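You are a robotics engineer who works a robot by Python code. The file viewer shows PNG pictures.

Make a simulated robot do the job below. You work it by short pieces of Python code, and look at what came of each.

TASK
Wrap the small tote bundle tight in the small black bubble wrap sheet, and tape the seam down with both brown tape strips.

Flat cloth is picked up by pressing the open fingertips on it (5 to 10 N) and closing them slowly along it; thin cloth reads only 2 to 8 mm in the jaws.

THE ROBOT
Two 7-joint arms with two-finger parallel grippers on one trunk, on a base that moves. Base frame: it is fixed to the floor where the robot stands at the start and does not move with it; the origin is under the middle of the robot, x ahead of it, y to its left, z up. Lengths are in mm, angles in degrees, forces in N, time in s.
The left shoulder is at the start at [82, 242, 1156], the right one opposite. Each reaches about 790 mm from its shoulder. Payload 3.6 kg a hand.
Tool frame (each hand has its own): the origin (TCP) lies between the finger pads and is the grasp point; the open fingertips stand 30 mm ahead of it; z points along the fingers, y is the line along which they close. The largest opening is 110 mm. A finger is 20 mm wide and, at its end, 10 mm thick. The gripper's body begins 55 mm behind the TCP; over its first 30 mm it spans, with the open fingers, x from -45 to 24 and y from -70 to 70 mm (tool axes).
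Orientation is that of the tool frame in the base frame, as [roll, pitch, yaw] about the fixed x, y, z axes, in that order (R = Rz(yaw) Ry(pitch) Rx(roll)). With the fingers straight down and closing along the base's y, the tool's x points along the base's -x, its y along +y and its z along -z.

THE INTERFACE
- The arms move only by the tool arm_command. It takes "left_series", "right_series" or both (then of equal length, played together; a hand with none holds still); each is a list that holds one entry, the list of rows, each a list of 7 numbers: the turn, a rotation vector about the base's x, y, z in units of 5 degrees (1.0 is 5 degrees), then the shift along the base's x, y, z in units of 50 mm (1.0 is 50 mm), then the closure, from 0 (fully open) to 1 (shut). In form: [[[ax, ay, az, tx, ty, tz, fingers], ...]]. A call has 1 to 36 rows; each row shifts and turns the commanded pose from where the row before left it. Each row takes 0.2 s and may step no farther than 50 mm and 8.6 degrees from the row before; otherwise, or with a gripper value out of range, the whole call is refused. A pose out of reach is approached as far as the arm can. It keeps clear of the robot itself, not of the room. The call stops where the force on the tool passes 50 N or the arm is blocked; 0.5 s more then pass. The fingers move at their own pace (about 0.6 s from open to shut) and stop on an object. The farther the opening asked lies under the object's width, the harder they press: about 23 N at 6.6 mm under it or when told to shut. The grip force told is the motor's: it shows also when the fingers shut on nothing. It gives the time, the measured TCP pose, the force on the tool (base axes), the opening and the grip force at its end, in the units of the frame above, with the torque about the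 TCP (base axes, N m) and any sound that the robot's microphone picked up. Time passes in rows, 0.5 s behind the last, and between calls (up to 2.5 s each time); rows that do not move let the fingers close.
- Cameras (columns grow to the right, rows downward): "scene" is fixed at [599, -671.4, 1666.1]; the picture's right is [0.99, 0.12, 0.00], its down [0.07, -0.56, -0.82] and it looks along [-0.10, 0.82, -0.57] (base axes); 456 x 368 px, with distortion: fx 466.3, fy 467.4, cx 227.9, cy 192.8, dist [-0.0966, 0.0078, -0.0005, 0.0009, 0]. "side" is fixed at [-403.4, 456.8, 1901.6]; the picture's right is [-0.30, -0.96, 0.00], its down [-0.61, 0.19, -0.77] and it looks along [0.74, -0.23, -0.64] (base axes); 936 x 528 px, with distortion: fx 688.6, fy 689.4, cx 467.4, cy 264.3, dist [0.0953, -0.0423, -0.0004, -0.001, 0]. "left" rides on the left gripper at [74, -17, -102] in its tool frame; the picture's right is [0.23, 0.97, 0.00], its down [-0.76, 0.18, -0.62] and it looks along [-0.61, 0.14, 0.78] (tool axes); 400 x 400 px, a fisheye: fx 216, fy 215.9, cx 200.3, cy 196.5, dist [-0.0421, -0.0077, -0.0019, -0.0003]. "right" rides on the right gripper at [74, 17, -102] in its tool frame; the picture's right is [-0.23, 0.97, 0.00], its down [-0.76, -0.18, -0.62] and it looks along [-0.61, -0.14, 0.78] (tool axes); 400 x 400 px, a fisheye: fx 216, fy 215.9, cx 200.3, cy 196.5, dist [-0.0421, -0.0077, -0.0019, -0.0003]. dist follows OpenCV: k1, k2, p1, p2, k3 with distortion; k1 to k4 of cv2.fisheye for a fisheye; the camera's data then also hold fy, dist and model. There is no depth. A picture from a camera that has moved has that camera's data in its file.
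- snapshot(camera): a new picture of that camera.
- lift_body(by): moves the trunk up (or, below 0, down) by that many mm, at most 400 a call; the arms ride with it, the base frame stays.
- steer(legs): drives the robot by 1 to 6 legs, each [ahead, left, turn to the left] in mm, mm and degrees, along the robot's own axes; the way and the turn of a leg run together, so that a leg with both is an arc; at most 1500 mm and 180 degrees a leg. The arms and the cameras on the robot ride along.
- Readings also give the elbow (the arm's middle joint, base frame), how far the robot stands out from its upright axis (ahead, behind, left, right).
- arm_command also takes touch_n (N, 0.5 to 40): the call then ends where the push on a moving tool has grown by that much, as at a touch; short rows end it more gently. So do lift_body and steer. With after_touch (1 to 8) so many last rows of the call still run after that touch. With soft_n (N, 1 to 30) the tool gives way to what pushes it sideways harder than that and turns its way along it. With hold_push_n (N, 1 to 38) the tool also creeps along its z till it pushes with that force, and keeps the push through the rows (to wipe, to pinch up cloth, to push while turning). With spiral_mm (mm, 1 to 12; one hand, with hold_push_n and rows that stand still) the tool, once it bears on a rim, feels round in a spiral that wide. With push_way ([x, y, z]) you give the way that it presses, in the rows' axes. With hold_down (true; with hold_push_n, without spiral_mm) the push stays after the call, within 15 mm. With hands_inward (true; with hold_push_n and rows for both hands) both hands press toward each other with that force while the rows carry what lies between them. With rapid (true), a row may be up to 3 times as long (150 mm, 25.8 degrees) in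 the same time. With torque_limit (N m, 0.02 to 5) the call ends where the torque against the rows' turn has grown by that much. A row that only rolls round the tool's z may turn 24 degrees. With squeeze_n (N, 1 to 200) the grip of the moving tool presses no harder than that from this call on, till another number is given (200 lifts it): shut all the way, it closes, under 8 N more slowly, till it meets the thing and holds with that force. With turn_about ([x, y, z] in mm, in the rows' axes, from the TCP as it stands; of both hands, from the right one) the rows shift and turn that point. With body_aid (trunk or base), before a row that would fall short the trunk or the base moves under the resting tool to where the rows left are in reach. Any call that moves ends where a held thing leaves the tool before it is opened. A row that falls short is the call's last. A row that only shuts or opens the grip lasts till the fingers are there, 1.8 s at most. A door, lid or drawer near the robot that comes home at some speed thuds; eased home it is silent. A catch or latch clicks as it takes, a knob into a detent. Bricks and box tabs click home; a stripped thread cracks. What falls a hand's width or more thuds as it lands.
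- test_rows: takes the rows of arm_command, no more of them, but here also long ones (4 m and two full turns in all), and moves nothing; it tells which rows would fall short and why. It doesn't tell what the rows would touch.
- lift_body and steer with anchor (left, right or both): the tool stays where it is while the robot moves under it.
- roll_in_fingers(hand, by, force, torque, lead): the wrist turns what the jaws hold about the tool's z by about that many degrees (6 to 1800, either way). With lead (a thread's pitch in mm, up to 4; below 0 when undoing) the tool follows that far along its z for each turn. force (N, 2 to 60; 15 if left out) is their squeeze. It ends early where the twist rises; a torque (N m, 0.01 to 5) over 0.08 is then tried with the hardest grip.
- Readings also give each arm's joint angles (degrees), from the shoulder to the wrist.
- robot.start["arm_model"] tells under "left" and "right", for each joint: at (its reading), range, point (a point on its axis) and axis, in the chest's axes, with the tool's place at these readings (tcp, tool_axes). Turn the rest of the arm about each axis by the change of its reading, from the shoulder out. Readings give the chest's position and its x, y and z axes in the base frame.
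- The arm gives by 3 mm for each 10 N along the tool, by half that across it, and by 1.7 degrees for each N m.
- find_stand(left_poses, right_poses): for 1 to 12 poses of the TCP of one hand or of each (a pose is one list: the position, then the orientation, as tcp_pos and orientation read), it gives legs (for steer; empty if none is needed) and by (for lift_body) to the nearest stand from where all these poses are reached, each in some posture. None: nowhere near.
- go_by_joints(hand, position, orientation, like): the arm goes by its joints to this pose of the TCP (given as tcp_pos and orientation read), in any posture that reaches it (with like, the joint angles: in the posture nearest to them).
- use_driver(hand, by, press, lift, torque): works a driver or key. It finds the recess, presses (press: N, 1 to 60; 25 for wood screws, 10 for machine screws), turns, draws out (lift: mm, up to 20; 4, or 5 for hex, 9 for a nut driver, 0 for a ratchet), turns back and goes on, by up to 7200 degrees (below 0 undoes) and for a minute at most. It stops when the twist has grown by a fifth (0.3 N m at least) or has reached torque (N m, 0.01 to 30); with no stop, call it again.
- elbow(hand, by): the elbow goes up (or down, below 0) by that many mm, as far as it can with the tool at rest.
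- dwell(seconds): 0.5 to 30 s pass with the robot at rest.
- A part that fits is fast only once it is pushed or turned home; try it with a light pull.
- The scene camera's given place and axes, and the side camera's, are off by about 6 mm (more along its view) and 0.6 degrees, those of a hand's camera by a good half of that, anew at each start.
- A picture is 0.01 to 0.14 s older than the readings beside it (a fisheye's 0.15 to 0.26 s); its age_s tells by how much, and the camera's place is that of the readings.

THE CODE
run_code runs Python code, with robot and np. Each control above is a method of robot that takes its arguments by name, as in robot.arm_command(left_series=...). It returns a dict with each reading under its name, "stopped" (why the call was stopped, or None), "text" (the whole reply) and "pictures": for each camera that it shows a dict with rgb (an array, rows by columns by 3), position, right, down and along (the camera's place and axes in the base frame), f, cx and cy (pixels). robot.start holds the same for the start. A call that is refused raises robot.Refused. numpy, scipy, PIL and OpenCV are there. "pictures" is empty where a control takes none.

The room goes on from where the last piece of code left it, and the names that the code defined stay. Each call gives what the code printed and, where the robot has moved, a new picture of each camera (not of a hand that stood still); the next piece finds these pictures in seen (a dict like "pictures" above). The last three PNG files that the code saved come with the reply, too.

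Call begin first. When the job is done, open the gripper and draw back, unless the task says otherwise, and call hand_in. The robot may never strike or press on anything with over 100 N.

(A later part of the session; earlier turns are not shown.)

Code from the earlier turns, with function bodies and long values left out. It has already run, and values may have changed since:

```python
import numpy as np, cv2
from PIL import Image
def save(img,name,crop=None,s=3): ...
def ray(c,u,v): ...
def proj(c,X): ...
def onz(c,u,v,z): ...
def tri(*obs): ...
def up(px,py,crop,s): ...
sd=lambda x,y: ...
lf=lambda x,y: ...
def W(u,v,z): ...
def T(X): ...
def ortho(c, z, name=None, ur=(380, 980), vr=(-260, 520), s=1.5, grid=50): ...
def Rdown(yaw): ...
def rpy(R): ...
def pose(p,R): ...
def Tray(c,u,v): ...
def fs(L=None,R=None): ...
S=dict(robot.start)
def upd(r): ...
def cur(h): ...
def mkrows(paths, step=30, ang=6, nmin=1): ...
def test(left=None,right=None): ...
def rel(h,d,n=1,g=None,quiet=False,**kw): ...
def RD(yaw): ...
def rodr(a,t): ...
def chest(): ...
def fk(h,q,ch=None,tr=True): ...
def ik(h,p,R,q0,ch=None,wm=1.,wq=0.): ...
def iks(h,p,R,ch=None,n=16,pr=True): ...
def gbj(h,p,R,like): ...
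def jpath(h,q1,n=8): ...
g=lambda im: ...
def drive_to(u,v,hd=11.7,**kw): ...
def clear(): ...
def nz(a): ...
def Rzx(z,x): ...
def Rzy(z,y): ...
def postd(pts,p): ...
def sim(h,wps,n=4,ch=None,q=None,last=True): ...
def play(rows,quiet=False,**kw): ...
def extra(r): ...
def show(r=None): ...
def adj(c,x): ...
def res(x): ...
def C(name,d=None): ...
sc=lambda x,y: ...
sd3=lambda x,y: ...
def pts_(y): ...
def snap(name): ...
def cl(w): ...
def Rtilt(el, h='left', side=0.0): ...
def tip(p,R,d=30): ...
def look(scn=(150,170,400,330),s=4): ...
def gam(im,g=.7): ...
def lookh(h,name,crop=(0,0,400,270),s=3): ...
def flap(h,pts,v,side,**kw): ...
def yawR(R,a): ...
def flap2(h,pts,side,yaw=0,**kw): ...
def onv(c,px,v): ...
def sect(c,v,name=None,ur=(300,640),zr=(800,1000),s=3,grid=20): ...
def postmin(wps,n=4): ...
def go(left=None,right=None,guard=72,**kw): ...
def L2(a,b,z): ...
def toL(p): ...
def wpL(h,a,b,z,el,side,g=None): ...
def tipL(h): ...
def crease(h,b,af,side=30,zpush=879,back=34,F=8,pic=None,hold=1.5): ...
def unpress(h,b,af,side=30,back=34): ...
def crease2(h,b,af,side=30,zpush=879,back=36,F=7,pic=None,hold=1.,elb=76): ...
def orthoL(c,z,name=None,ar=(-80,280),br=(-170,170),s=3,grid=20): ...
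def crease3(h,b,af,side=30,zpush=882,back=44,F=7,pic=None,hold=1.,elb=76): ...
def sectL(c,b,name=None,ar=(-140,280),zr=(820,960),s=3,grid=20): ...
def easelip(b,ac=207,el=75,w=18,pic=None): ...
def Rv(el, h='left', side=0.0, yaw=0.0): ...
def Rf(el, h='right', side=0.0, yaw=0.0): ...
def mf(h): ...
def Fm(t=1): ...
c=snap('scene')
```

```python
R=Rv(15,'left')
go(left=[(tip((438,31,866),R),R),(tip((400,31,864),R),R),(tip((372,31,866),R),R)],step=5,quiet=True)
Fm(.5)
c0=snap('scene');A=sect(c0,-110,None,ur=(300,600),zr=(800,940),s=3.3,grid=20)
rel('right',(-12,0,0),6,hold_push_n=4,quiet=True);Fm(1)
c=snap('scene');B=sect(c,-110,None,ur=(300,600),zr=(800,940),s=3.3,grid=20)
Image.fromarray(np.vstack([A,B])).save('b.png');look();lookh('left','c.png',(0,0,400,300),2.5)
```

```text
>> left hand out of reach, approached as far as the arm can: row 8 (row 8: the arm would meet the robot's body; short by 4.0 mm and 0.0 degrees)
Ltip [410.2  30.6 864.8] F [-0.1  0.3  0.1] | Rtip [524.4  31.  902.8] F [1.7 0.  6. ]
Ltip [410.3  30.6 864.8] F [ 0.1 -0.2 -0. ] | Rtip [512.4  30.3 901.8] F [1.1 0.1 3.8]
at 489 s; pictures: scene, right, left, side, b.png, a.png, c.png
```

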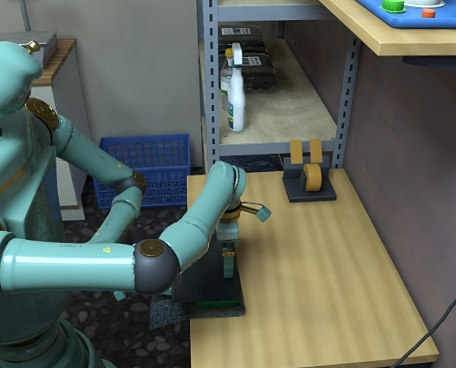

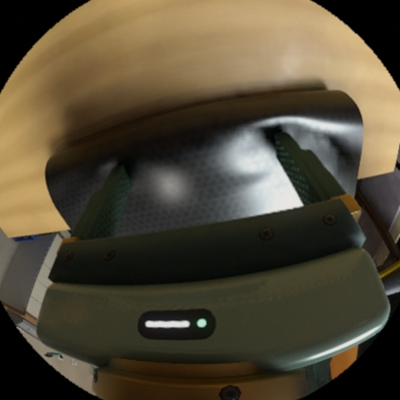

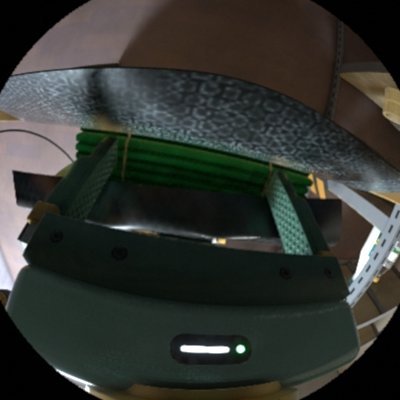

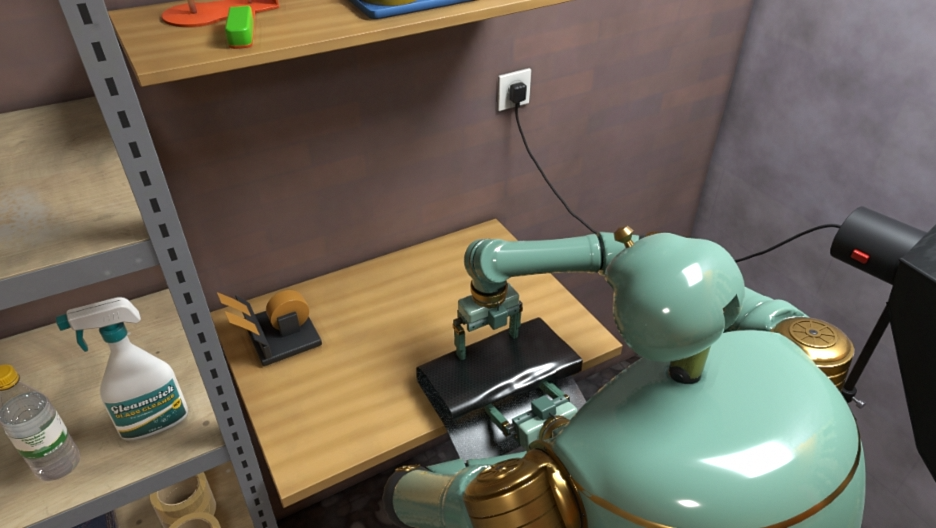

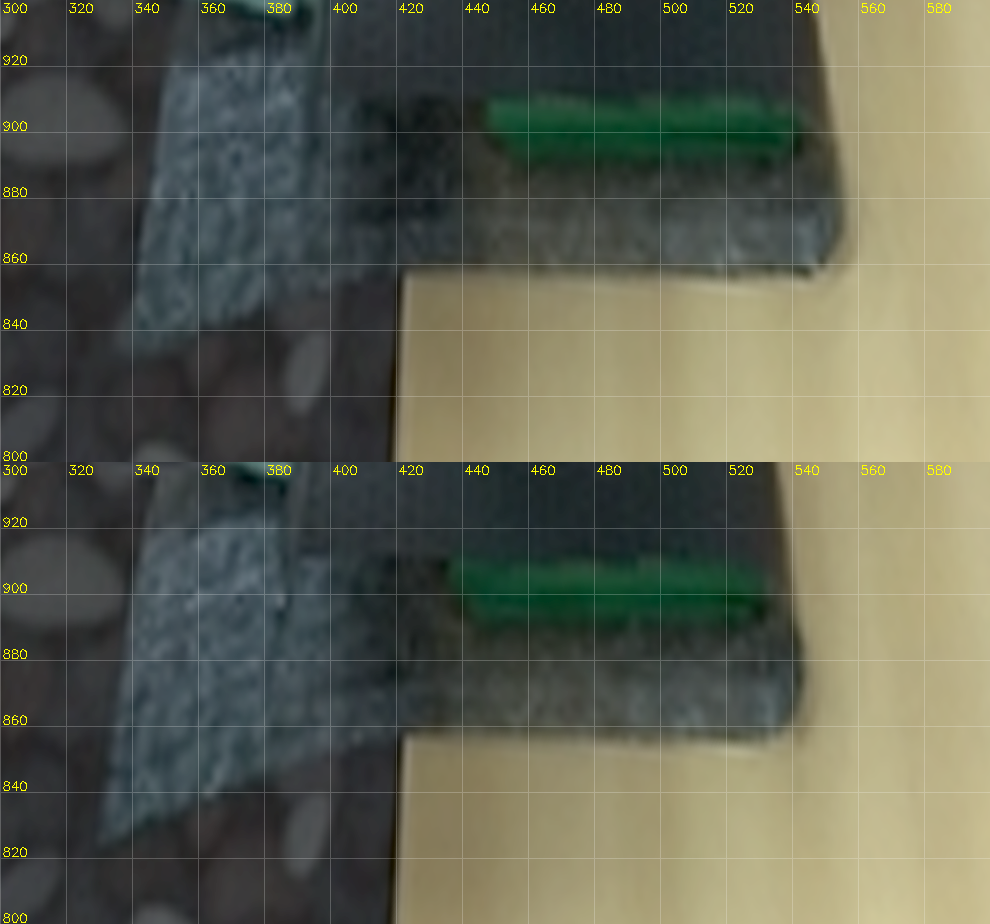

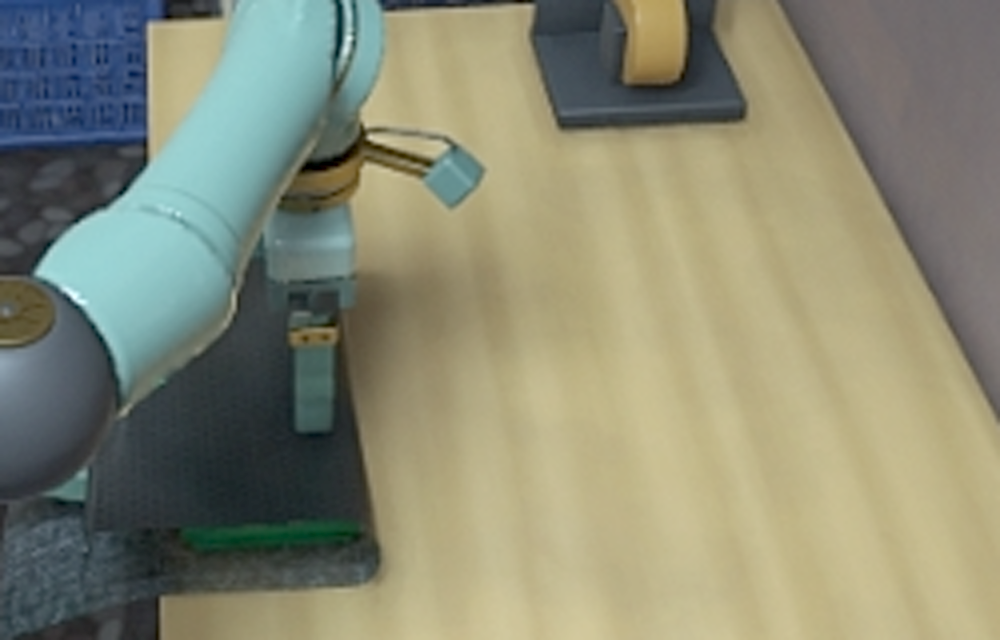

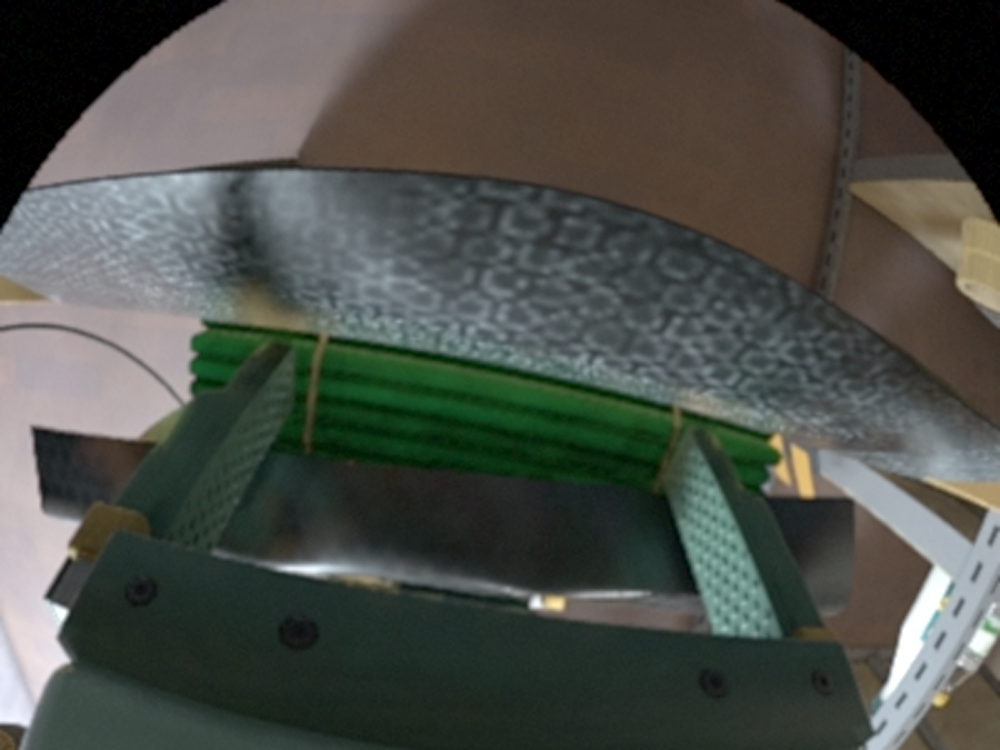

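```python
rel('right',(0,0,0),4,hold_push_n=8,hold_down=True,quiet=True);Fm(.5)
drive_to(-73,24,anchor='right');Fm(.5);clear()
c=snap('scene');sect(c,-110,'b.png',ur=(300,600),zr=(800,940),s=3.3,grid=20)
```

```text
Ltip [410.1  30.6 864.8] F [-0.2 -0.1  0.2] | Rtip [512.6  30.3 901.6] F [1.5 0.2 8.1]
>> stopped in leg 1: the robot was blocked (the scanner: something stands in the base's way); the commanded pose is now the measured one
L [378.7  30.7 872.9] z [ 0.97  0.   -0.26] y [-0.  1.  0.] F [-0.4  0.9 -0.6] w 109.9 gf 0.0 elb [263. 312. 939.] q [  53   13 -103  116   16 -136  144]
R [512.2  31.1 932.4] z [ 0. -0. -1.] y [-0. -1.  0.] F [-0.2 -0.2  8.2] w 109.6 gf 0.1 elb [ 365. -220. 1127.] q [  93    6  -88   72  118 -108  -80]
base [-26.1  20.    0. ] 11.7 chest [  33.3   23.8 1167.6]
Ltip [407.7  30.8 865.1] F [-0.  -0.3  0. ] | Rtip [512.3  31.1 902.4] F [-0.4 -0.   8.1]
 post dist (axis) 293.0
 right min v -221.0
at 493 s; pictures: scene, side, b.png
```

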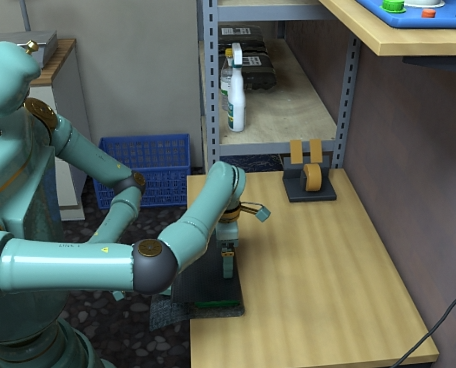

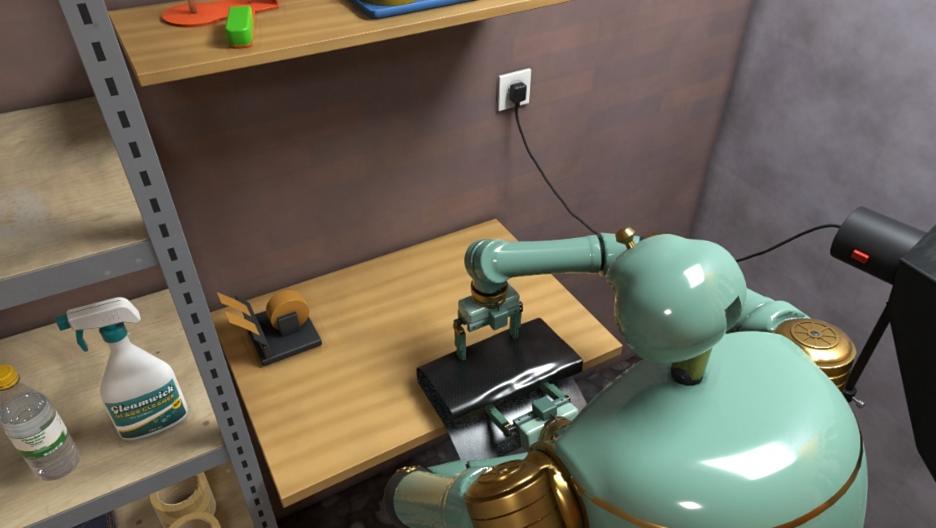

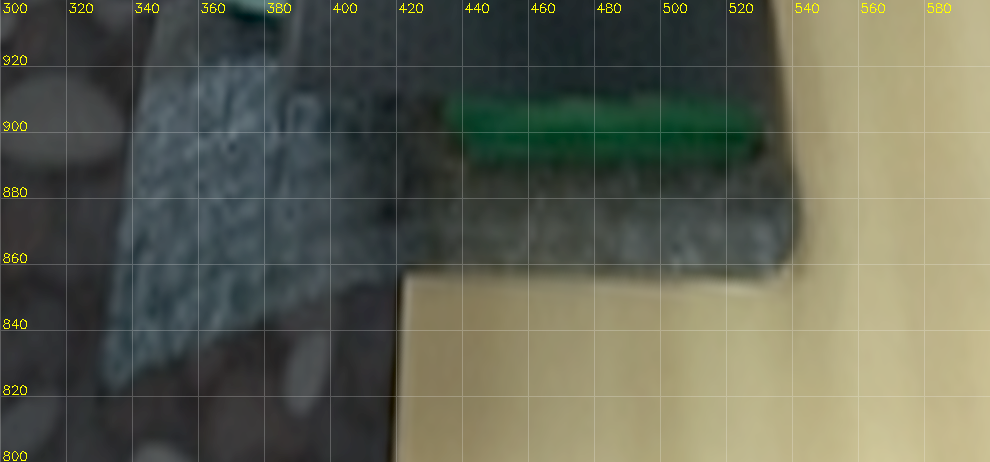

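```python
print(S['text'][:600])
def lv(u,z,el,v=31,g=None):
    R=Rv(el,'left');return (tip((u,v,z),R),R,g)
w=[lv(392,866,30),lv(372,868,44),lv(362,880,50),lv(365,930,55)]
sim('left',w);test(left=w)
w2=w+[lv(410,915,52),lv(385,905,50),lv(376,860,50),lv(420,860,45)]
test(left=w2)
```

```text
time: 493.2
left_tcp_pos: [364.6, 106.9, 872.9]
left_orientation: [179.4, 75.0, -168.8]
left_force: [1.4, 1.0, 0.1]
left_mean force: [0.02, -0.27, 0.04]
left_moment: [0.02, -0.03, 0.03]
left_grip_width: 109.9
left_gripper_force: 0.0
left_joint angles: [53.4, 13.4, -102.7, 116.0, 16.3, -136.2, 144.2]
left_elbow: [194.5, 358.4, 938.6]
right_tcp_pos: [495.3, 134.3, 932.4]
right_orientation: [180.0, -0.1, 11.7]
right_force: [-1.1, 0.5, 8.1]
right_mean force: [-0.34, -0.11, 8.07]
right_still pressing with: 8
right_moment: [-0.01, 0.04, -0.02]
right_grip_width: 109.6
right_gripper_force: 0.1
right_j
l [366.  31. 881.] err 0.0 margin 21 post 337 elb [106. 277. 856.] wrist [202.  31. 976.] [  17    7  -65  123   -8 -109   90]
l [350.  31. 889.] err 0.0 margin 17 post 458 elb [ 78. 226. 855.] wrist [ 214.   31. 1021.] [  11   -3  -55  127    5 -122   81]
l [343.  31. 903.] err 0.0 margin 15 post 491 elb [ 78. 198. 860.] wrist [ 220.   31. 1048.] [  11   -8  -53  129   14 -133   82]
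l [348.  31. 955.] err 0.0 margin 1 post 491 elb [ 86. 129. 885.] wrist [ 239.   31. 1110.] [  12  -22  -47  131   21 -151   80]
left hand would fall short: row 1, 2, 3, 4, 5, 6, 7 (row 1: the arm would meet the robot's body; short by 8.0 mm and 8.0 degrees; another posture of the arm reaches the last pose; with body_aid the robot looks for a place from which the rows are in reach)
left hand would fall short: row 1, 2, 3, 4, 5, 6, 7 (row 1: the arm would meet the robot's body; short by 8.0 mm and 8.0 degrees; another posture of the arm reaches the last pose; with body_aid the robot looks for a place from which the rows are in reach)
at 493 s; pictures: scene, side
```

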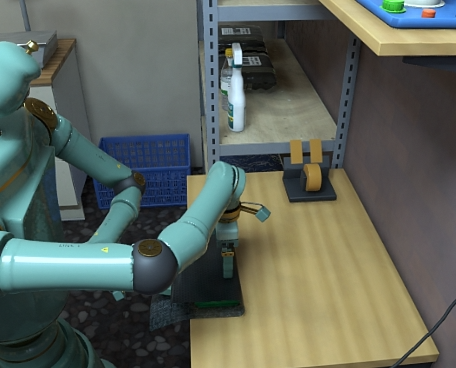

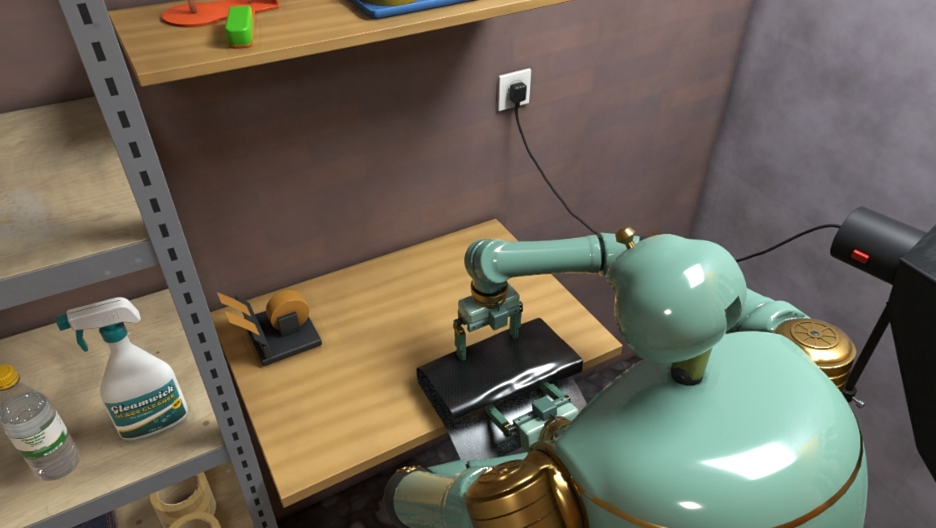

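```python
r=upd(robot.lift_body(by=90,anchor='both'));print(r['stopped']);show();print(T(S['chest position']),S['chest axes']);Fm(.5);clear()
w=[lv(392,866,30),lv(372,868,44),lv(362,880,50),lv(365,930,55)]
w2=w+[lv(410,915,52),lv(385,905,50),lv(376,860,50),lv(420,860,45)]
test(left=w2)
c=snap('scene');sect(c,-110,'b.png',ur=(300,600),zr=(800,940),s=3.3,grid=20)
```

```text
None
L [378.5  30.4 872.4] z [ 0.97  0.   -0.26] y [-0.  1.  0.] F [-0.3  0.2 -0.2] w 109.9 gf 0.0 elb [ 244.  296. 1032.] q [  51   10 -113   97   11 -122  153]
R [512.7  31.1 932.4] z [ 0. -0. -1.] y [-0. -1.  0.] F [-0.4 -0.6  8.8] w 109.6 gf 0.1 elb [ 332. -192. 1168.] q [ 79   0 -89  55 106 -98 -94]
[   8.7   23.8 1257.3] [[0.9744, 0.2053, -0.092], [-0.2062, 0.9785, 0.0001], [0.0901, 0.0189, 0.9958]]
Ltip [407.6  30.7 864.9] F [ 0.1 -0.1  0.1] | Rtip [512.8  31.1 902.4] F [ 0.1 -0.   8.2]
 post dist (axis) 318.0
 right min v -218.0
every row is in reach
at 496 s; pictures: scene, side, b.png
```

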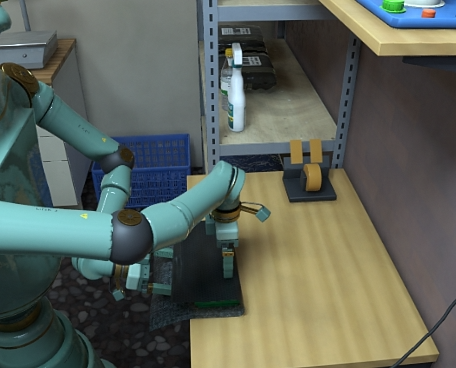

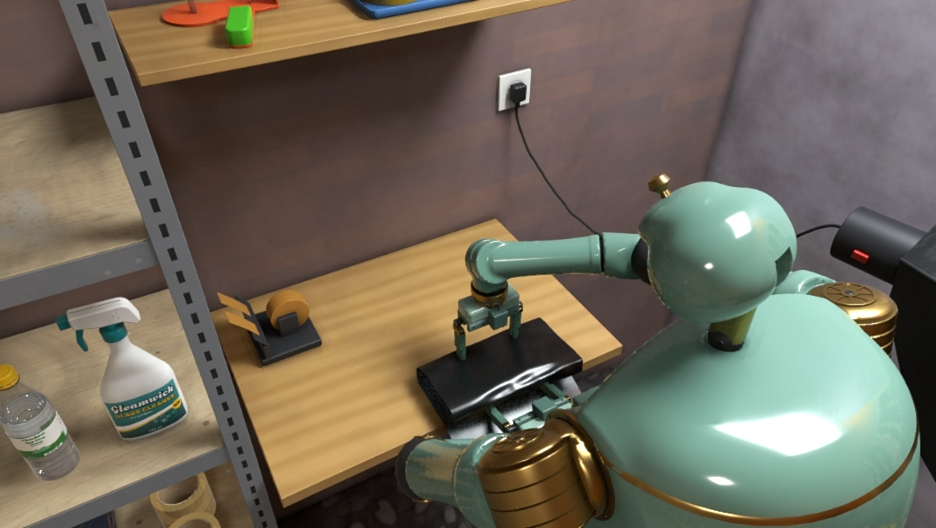

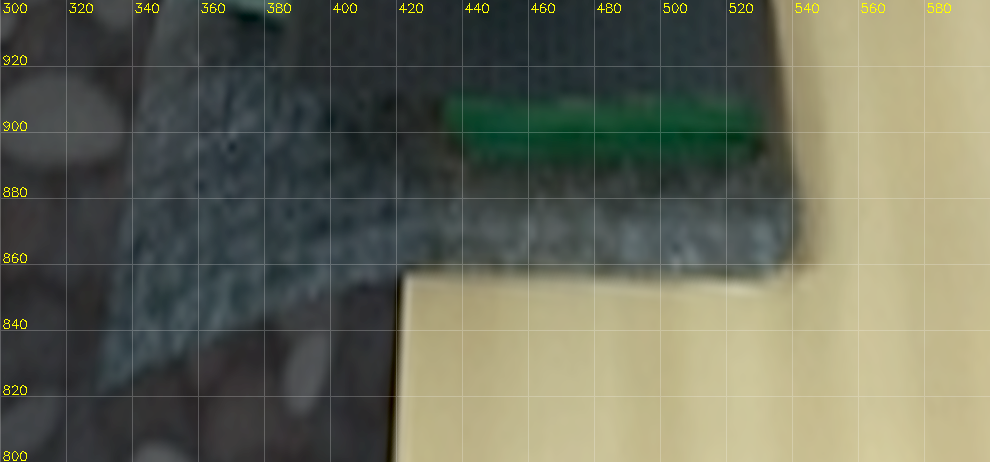

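```python
w=[lv(392,866,30),lv(372,868,44),lv(362,880,50),lv(360,935,55),lv(385,935,55)]
go(left=w,step=8,ang=4);Fm(.5)
rel('right',(-46,0,0),20,hold_push_n=5,hold_down=True,quiet=True);Fm(1)
c=snap('scene');sect(c,-110,'b.png',ur=(280,580),zr=(770,940),s=3.3,grid=20);lookh('left','c.png',(0,0,400,300),2.5);look((120,190,330,350),5)
```

```text
L [369.6  31.5 958.5] z [ 0.57 -0.   -0.82] y [0. 1. 0.] F [0.1 0.9 0.1] w 109.9 gf 0.1 elb [ 266.  315. 1058.] q [  55   14  -82  118   66 -133  135]
R [512.7  31.1 932.4] z [ 0. -0. -1.] y [-0. -1.  0.] F [-0.3 -0.5  7.5] w 109.6 gf 0.1 elb [ 328. -190. 1172.] q [ 79   0 -89  55 106 -98 -94]
Ltip [386.5  31.4 934. ] F [ 0.3 -0.1  0.1] | Rtip [512.8  31.1 902.4] F [ 0.2 -0.1  7.9]
Ltip [386.7  31.4 933.9] F [-0.3 -0.2 -0. ] | Rtip [466.5  31.  902.9] F [1.6 0.2 5.9]
at 507 s; pictures: scene, right, left, side, b.png, c.png, a.png
```

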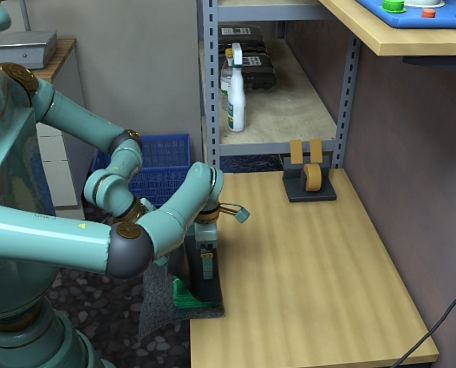

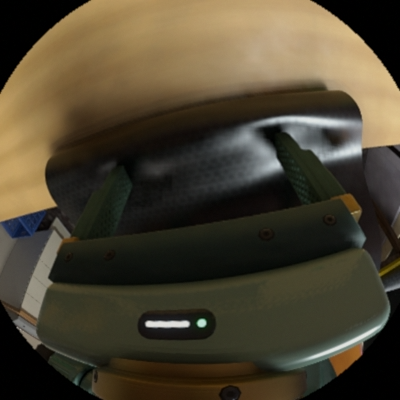

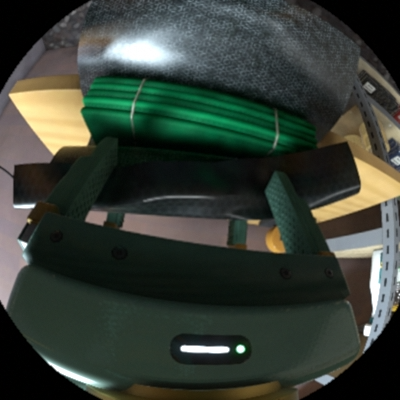

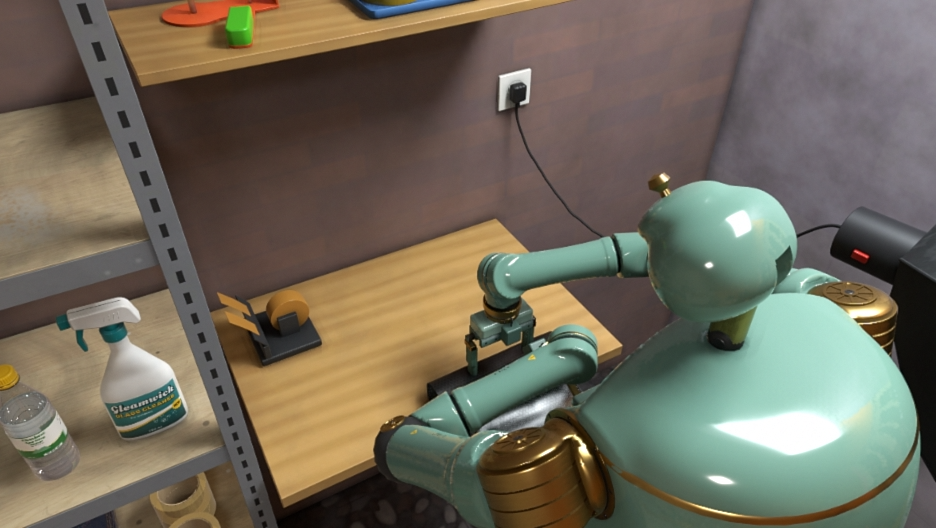

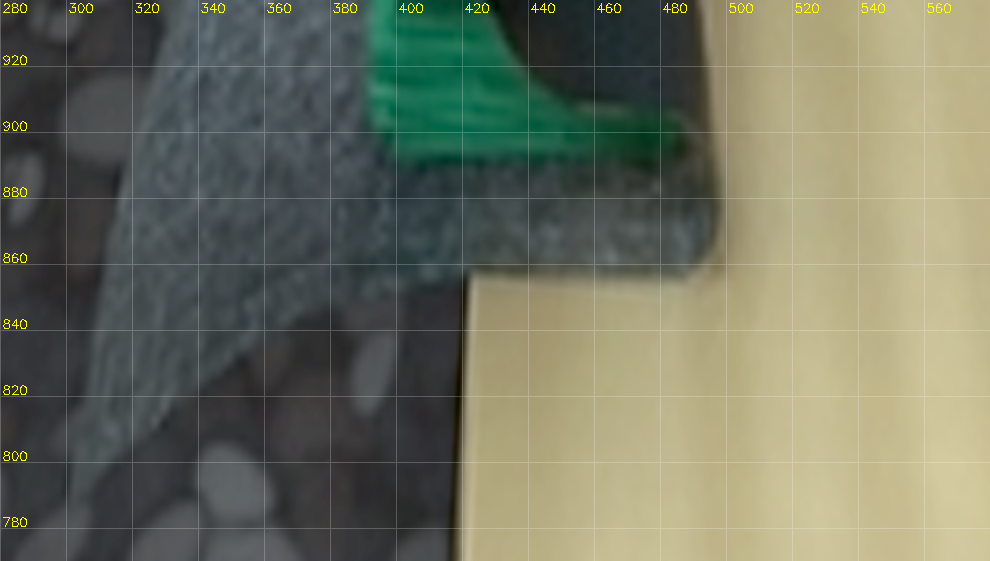

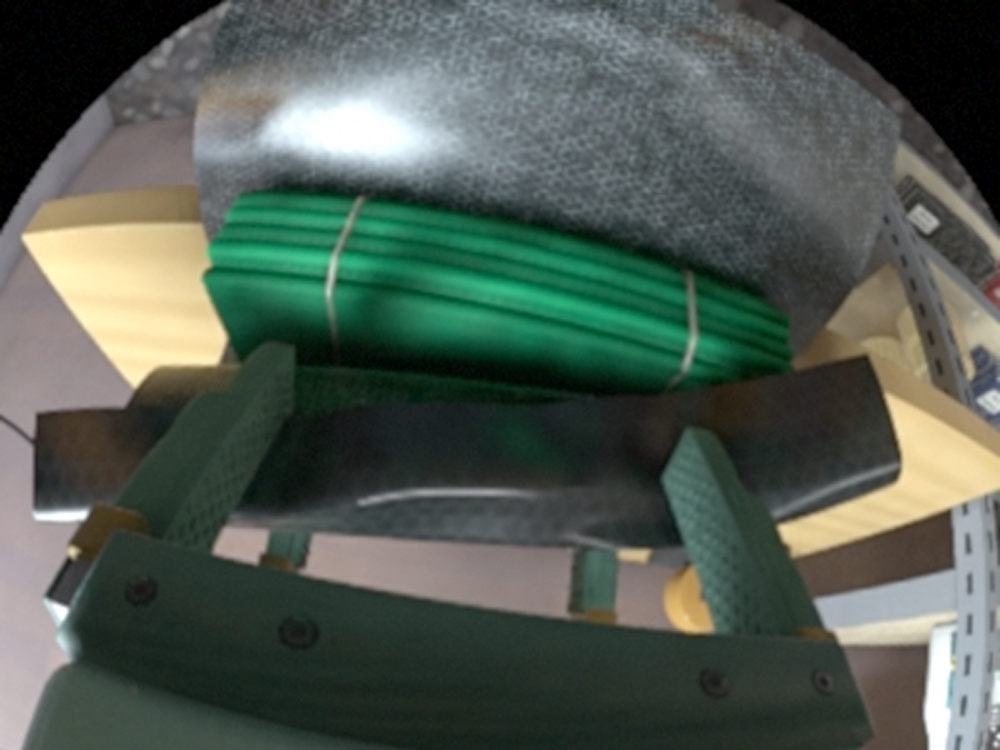

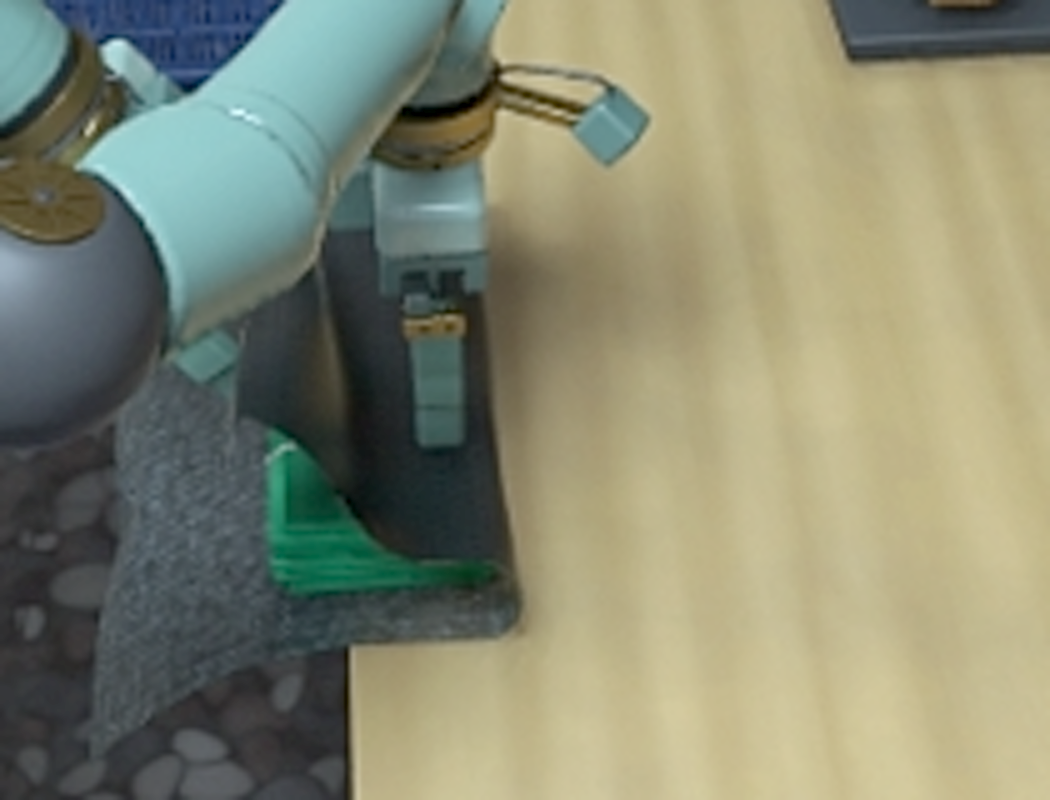

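```python
w=[lv(350,932,60),lv(320,925,66),lv(305,925,70)]
sim('left',w);r=test(left=w)
if 'every row' in r['text']:
    go(left=w,step=6,ang=3);Fm(.5)
    c=snap('scene');sect(c,-110,'b.png',ur=(280,580),zr=(770,960),s=3.3,grid=20);lookh('left','c.png',(0,0,400,300),2.5);look((120,190,330,350),5)
```

```text
l [335.  31. 958.] err 0.0 margin 23 post 269 elb [ 291.  315. 1096.] wrist [ 240.   31. 1122.] [  64   14  -91  121   78 -132  148]
l [308.  31. 952.] err 0.0 margin 20 post 258 elb [ 314.  308. 1141.] wrist [ 230.   31. 1126.] [  74   13 -100  123   85 -122  152]
l [295.  31. 953.] err 0.0 margin 19 post 256 elb [ 322.  304. 1161.] wrist [ 230.   31. 1132.] [  79   12 -102  124   88 -116  153]
every row is in reach
L [294.6  31.  954.8] z [ 0.34 -0.   -0.94] y [-0.  1. -0.] F [0.1 0.8 0. ] w 109.9 gf 0.1 elb [ 277.  307. 1070.] q [  59   13  -86  124   91 -141  154]
R [466.2  31.  933. ] z [ 0. -0. -1.] y [-0. -1.  0.] F [ 2.1 -0.4  4.5] w 109.6 gf 0.1 elb [ 328. -225. 1168.] q [ 79   6 -91  72 106 -99 -82]
Ltip [305.2  30.9 926.3] F [-0.3 -0.4 -0. ] | Rtip [464.8  29.7 902.7] F [1.1 0.7 4.9]
at 511 s; pictures: scene, left, side, b.png, c.png, a.png
```

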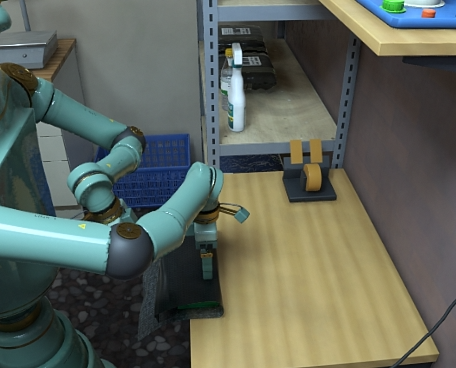

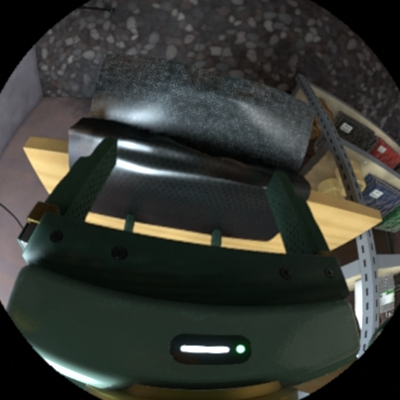

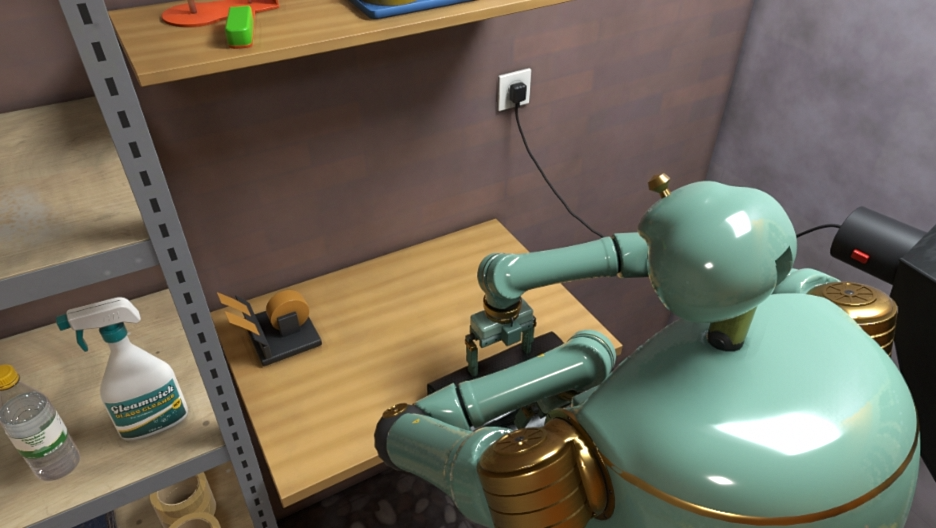

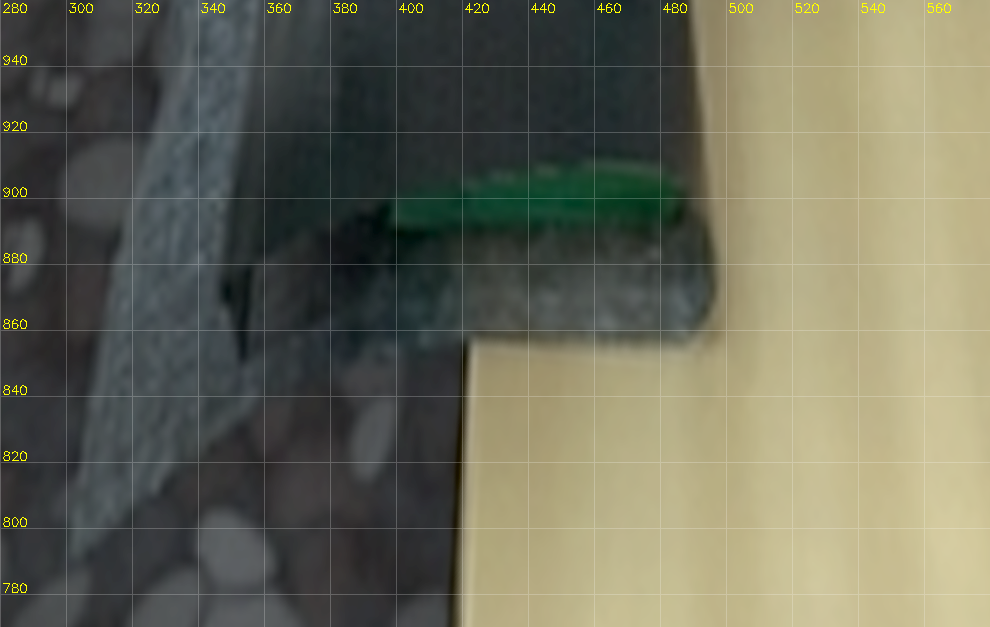

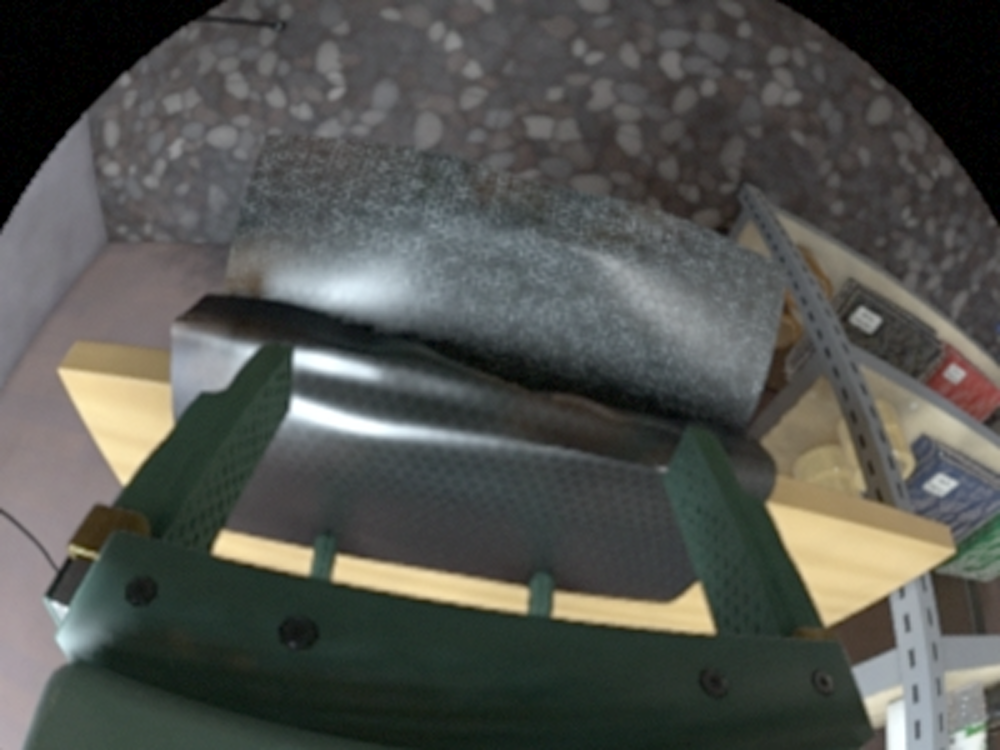

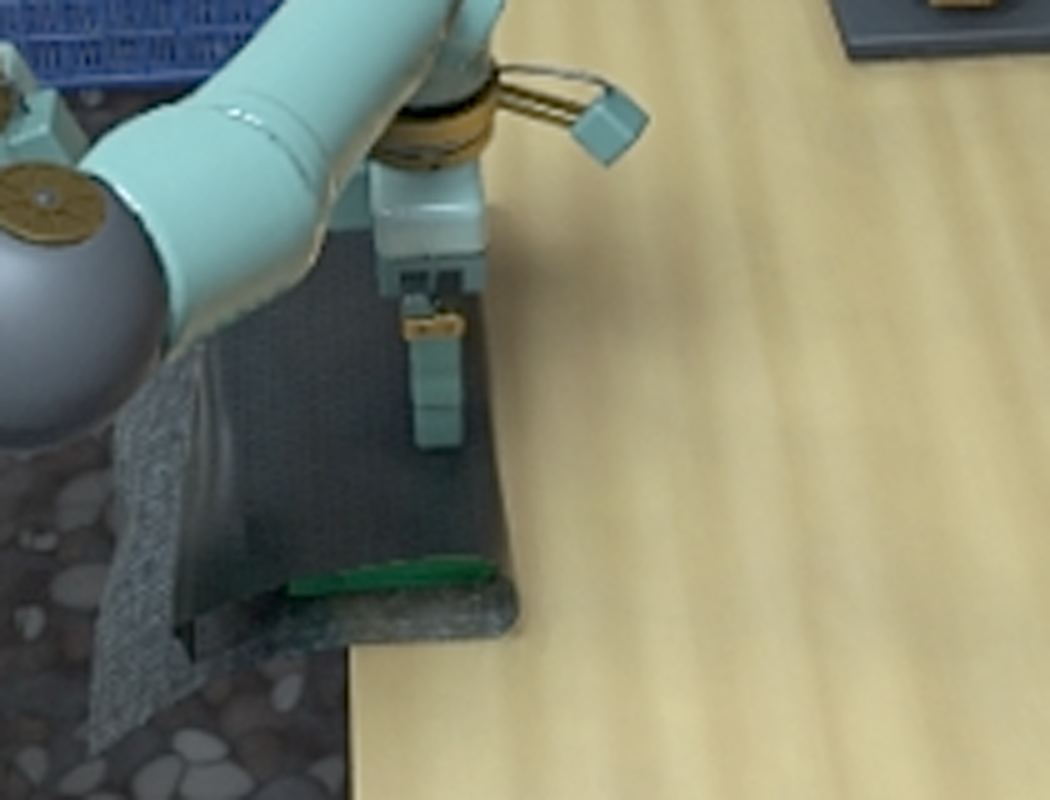

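```python
rel('right',(-7,0,0),4,hold_push_n=6,hold_down=True,quiet=True)
def lc(u,z,el=58,v=31):   # place the forward corner of the left fingertips
    e=np.radians(el);return lv(u-10*np.sin(e),z-10*np.cos(e),el,v)
def views(ur=(290,520),zr=(790,950)):
    c=snap('scene');sect(c,-107,'b.png',ur=ur,zr=zr,s=4.3,grid=20);lookh('left','c.png',(0,0,400,300),2.5)
go(left=[lv(330,925,62),lc(356,915),lc(356,893)],step=6,ang=3,quiet=True)
go(left=[lc(358.5,882),lc(364,876)],step=3,quiet=True);Fm(.5);views()
```

```text
Ltip [356.9  32.2 871.7] F [-0.3  0.3  0.5] | Rtip [457.3  30.4 901.2] F [1.4 0.3 5.5]
at 518 s; pictures: scene, right, left, side, b.png, c.png
```

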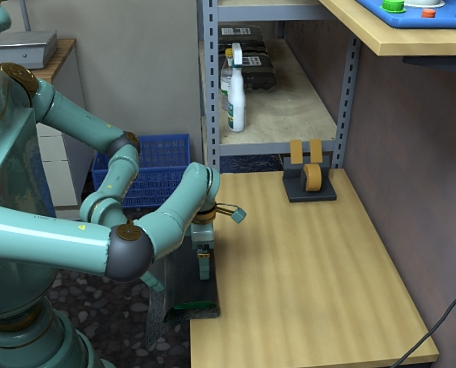

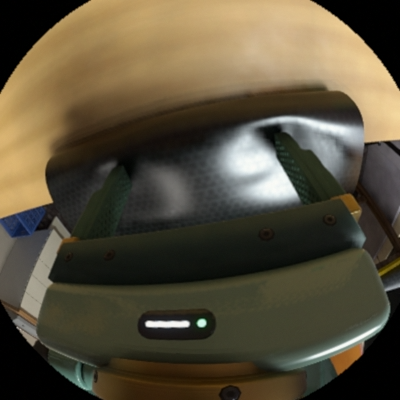

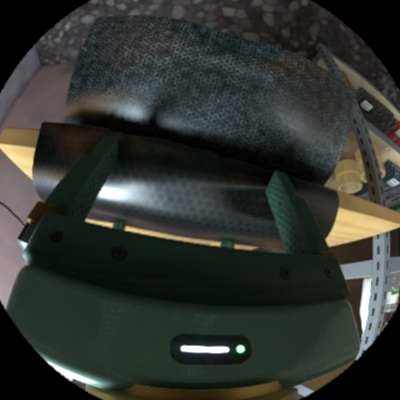

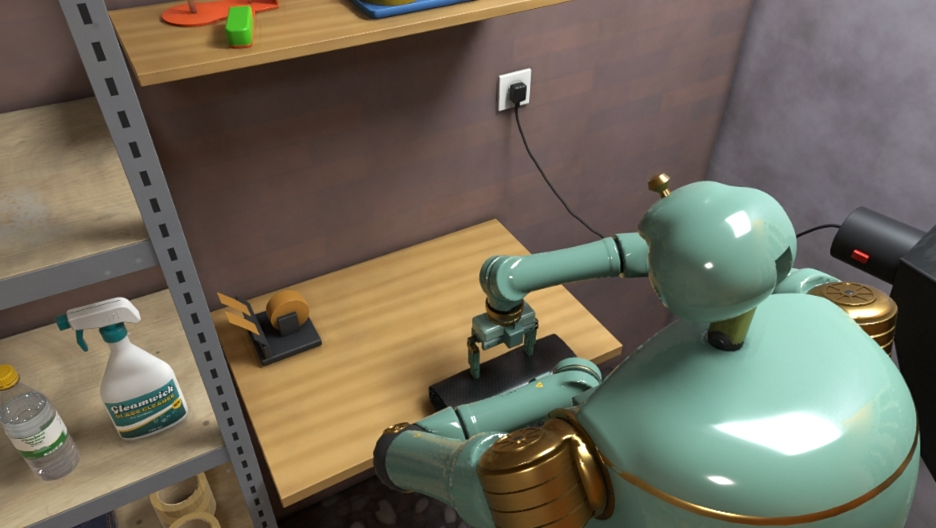

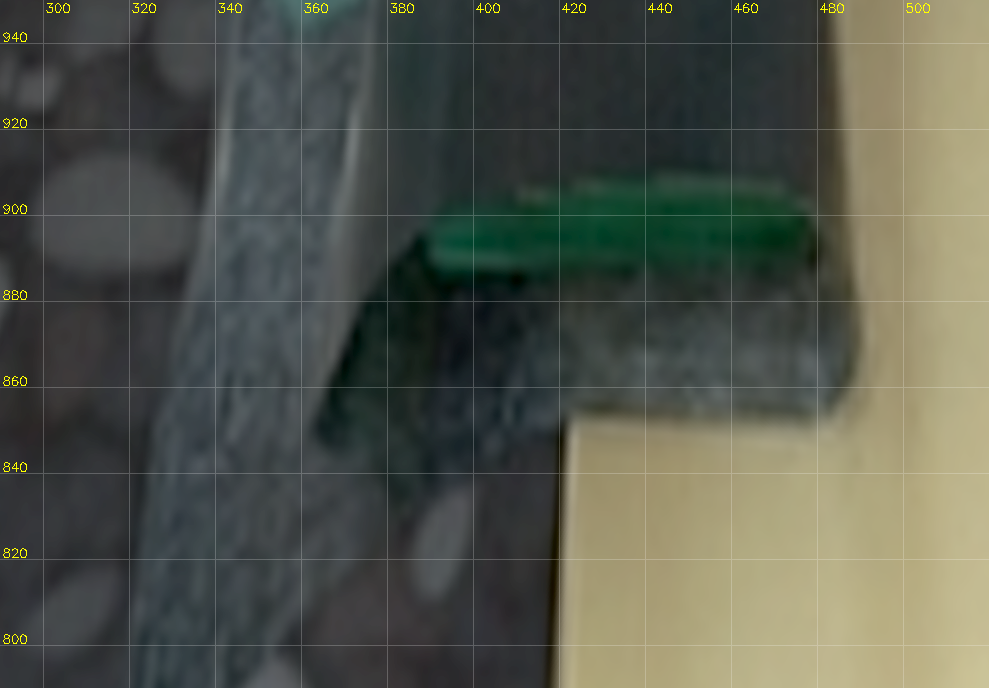

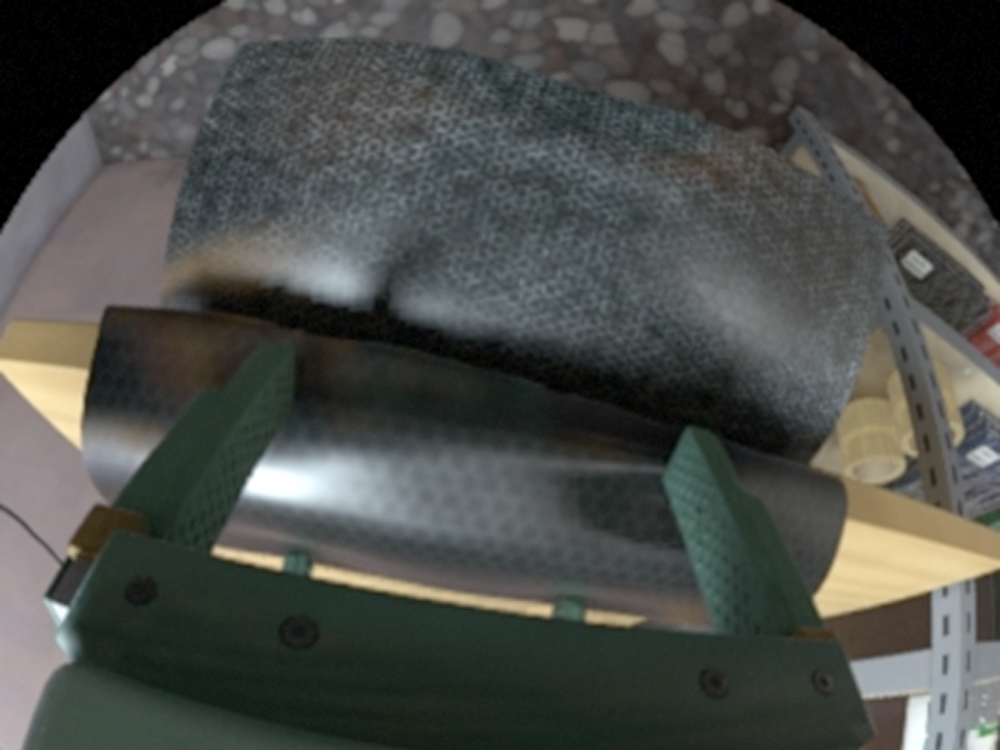

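```python
go(left=[lc(371,871),lc(378,867)],step=2,quiet=True);Fm(.5);views()
```

```text
Ltip [367.3  29.6 861.8] F [-2.7 -0.5  0.8] | Rtip [457.2  30.4 901.3] F [2.3 0.2 5.4]
at 521 s; pictures: scene, left, side, b.png, c.png
```

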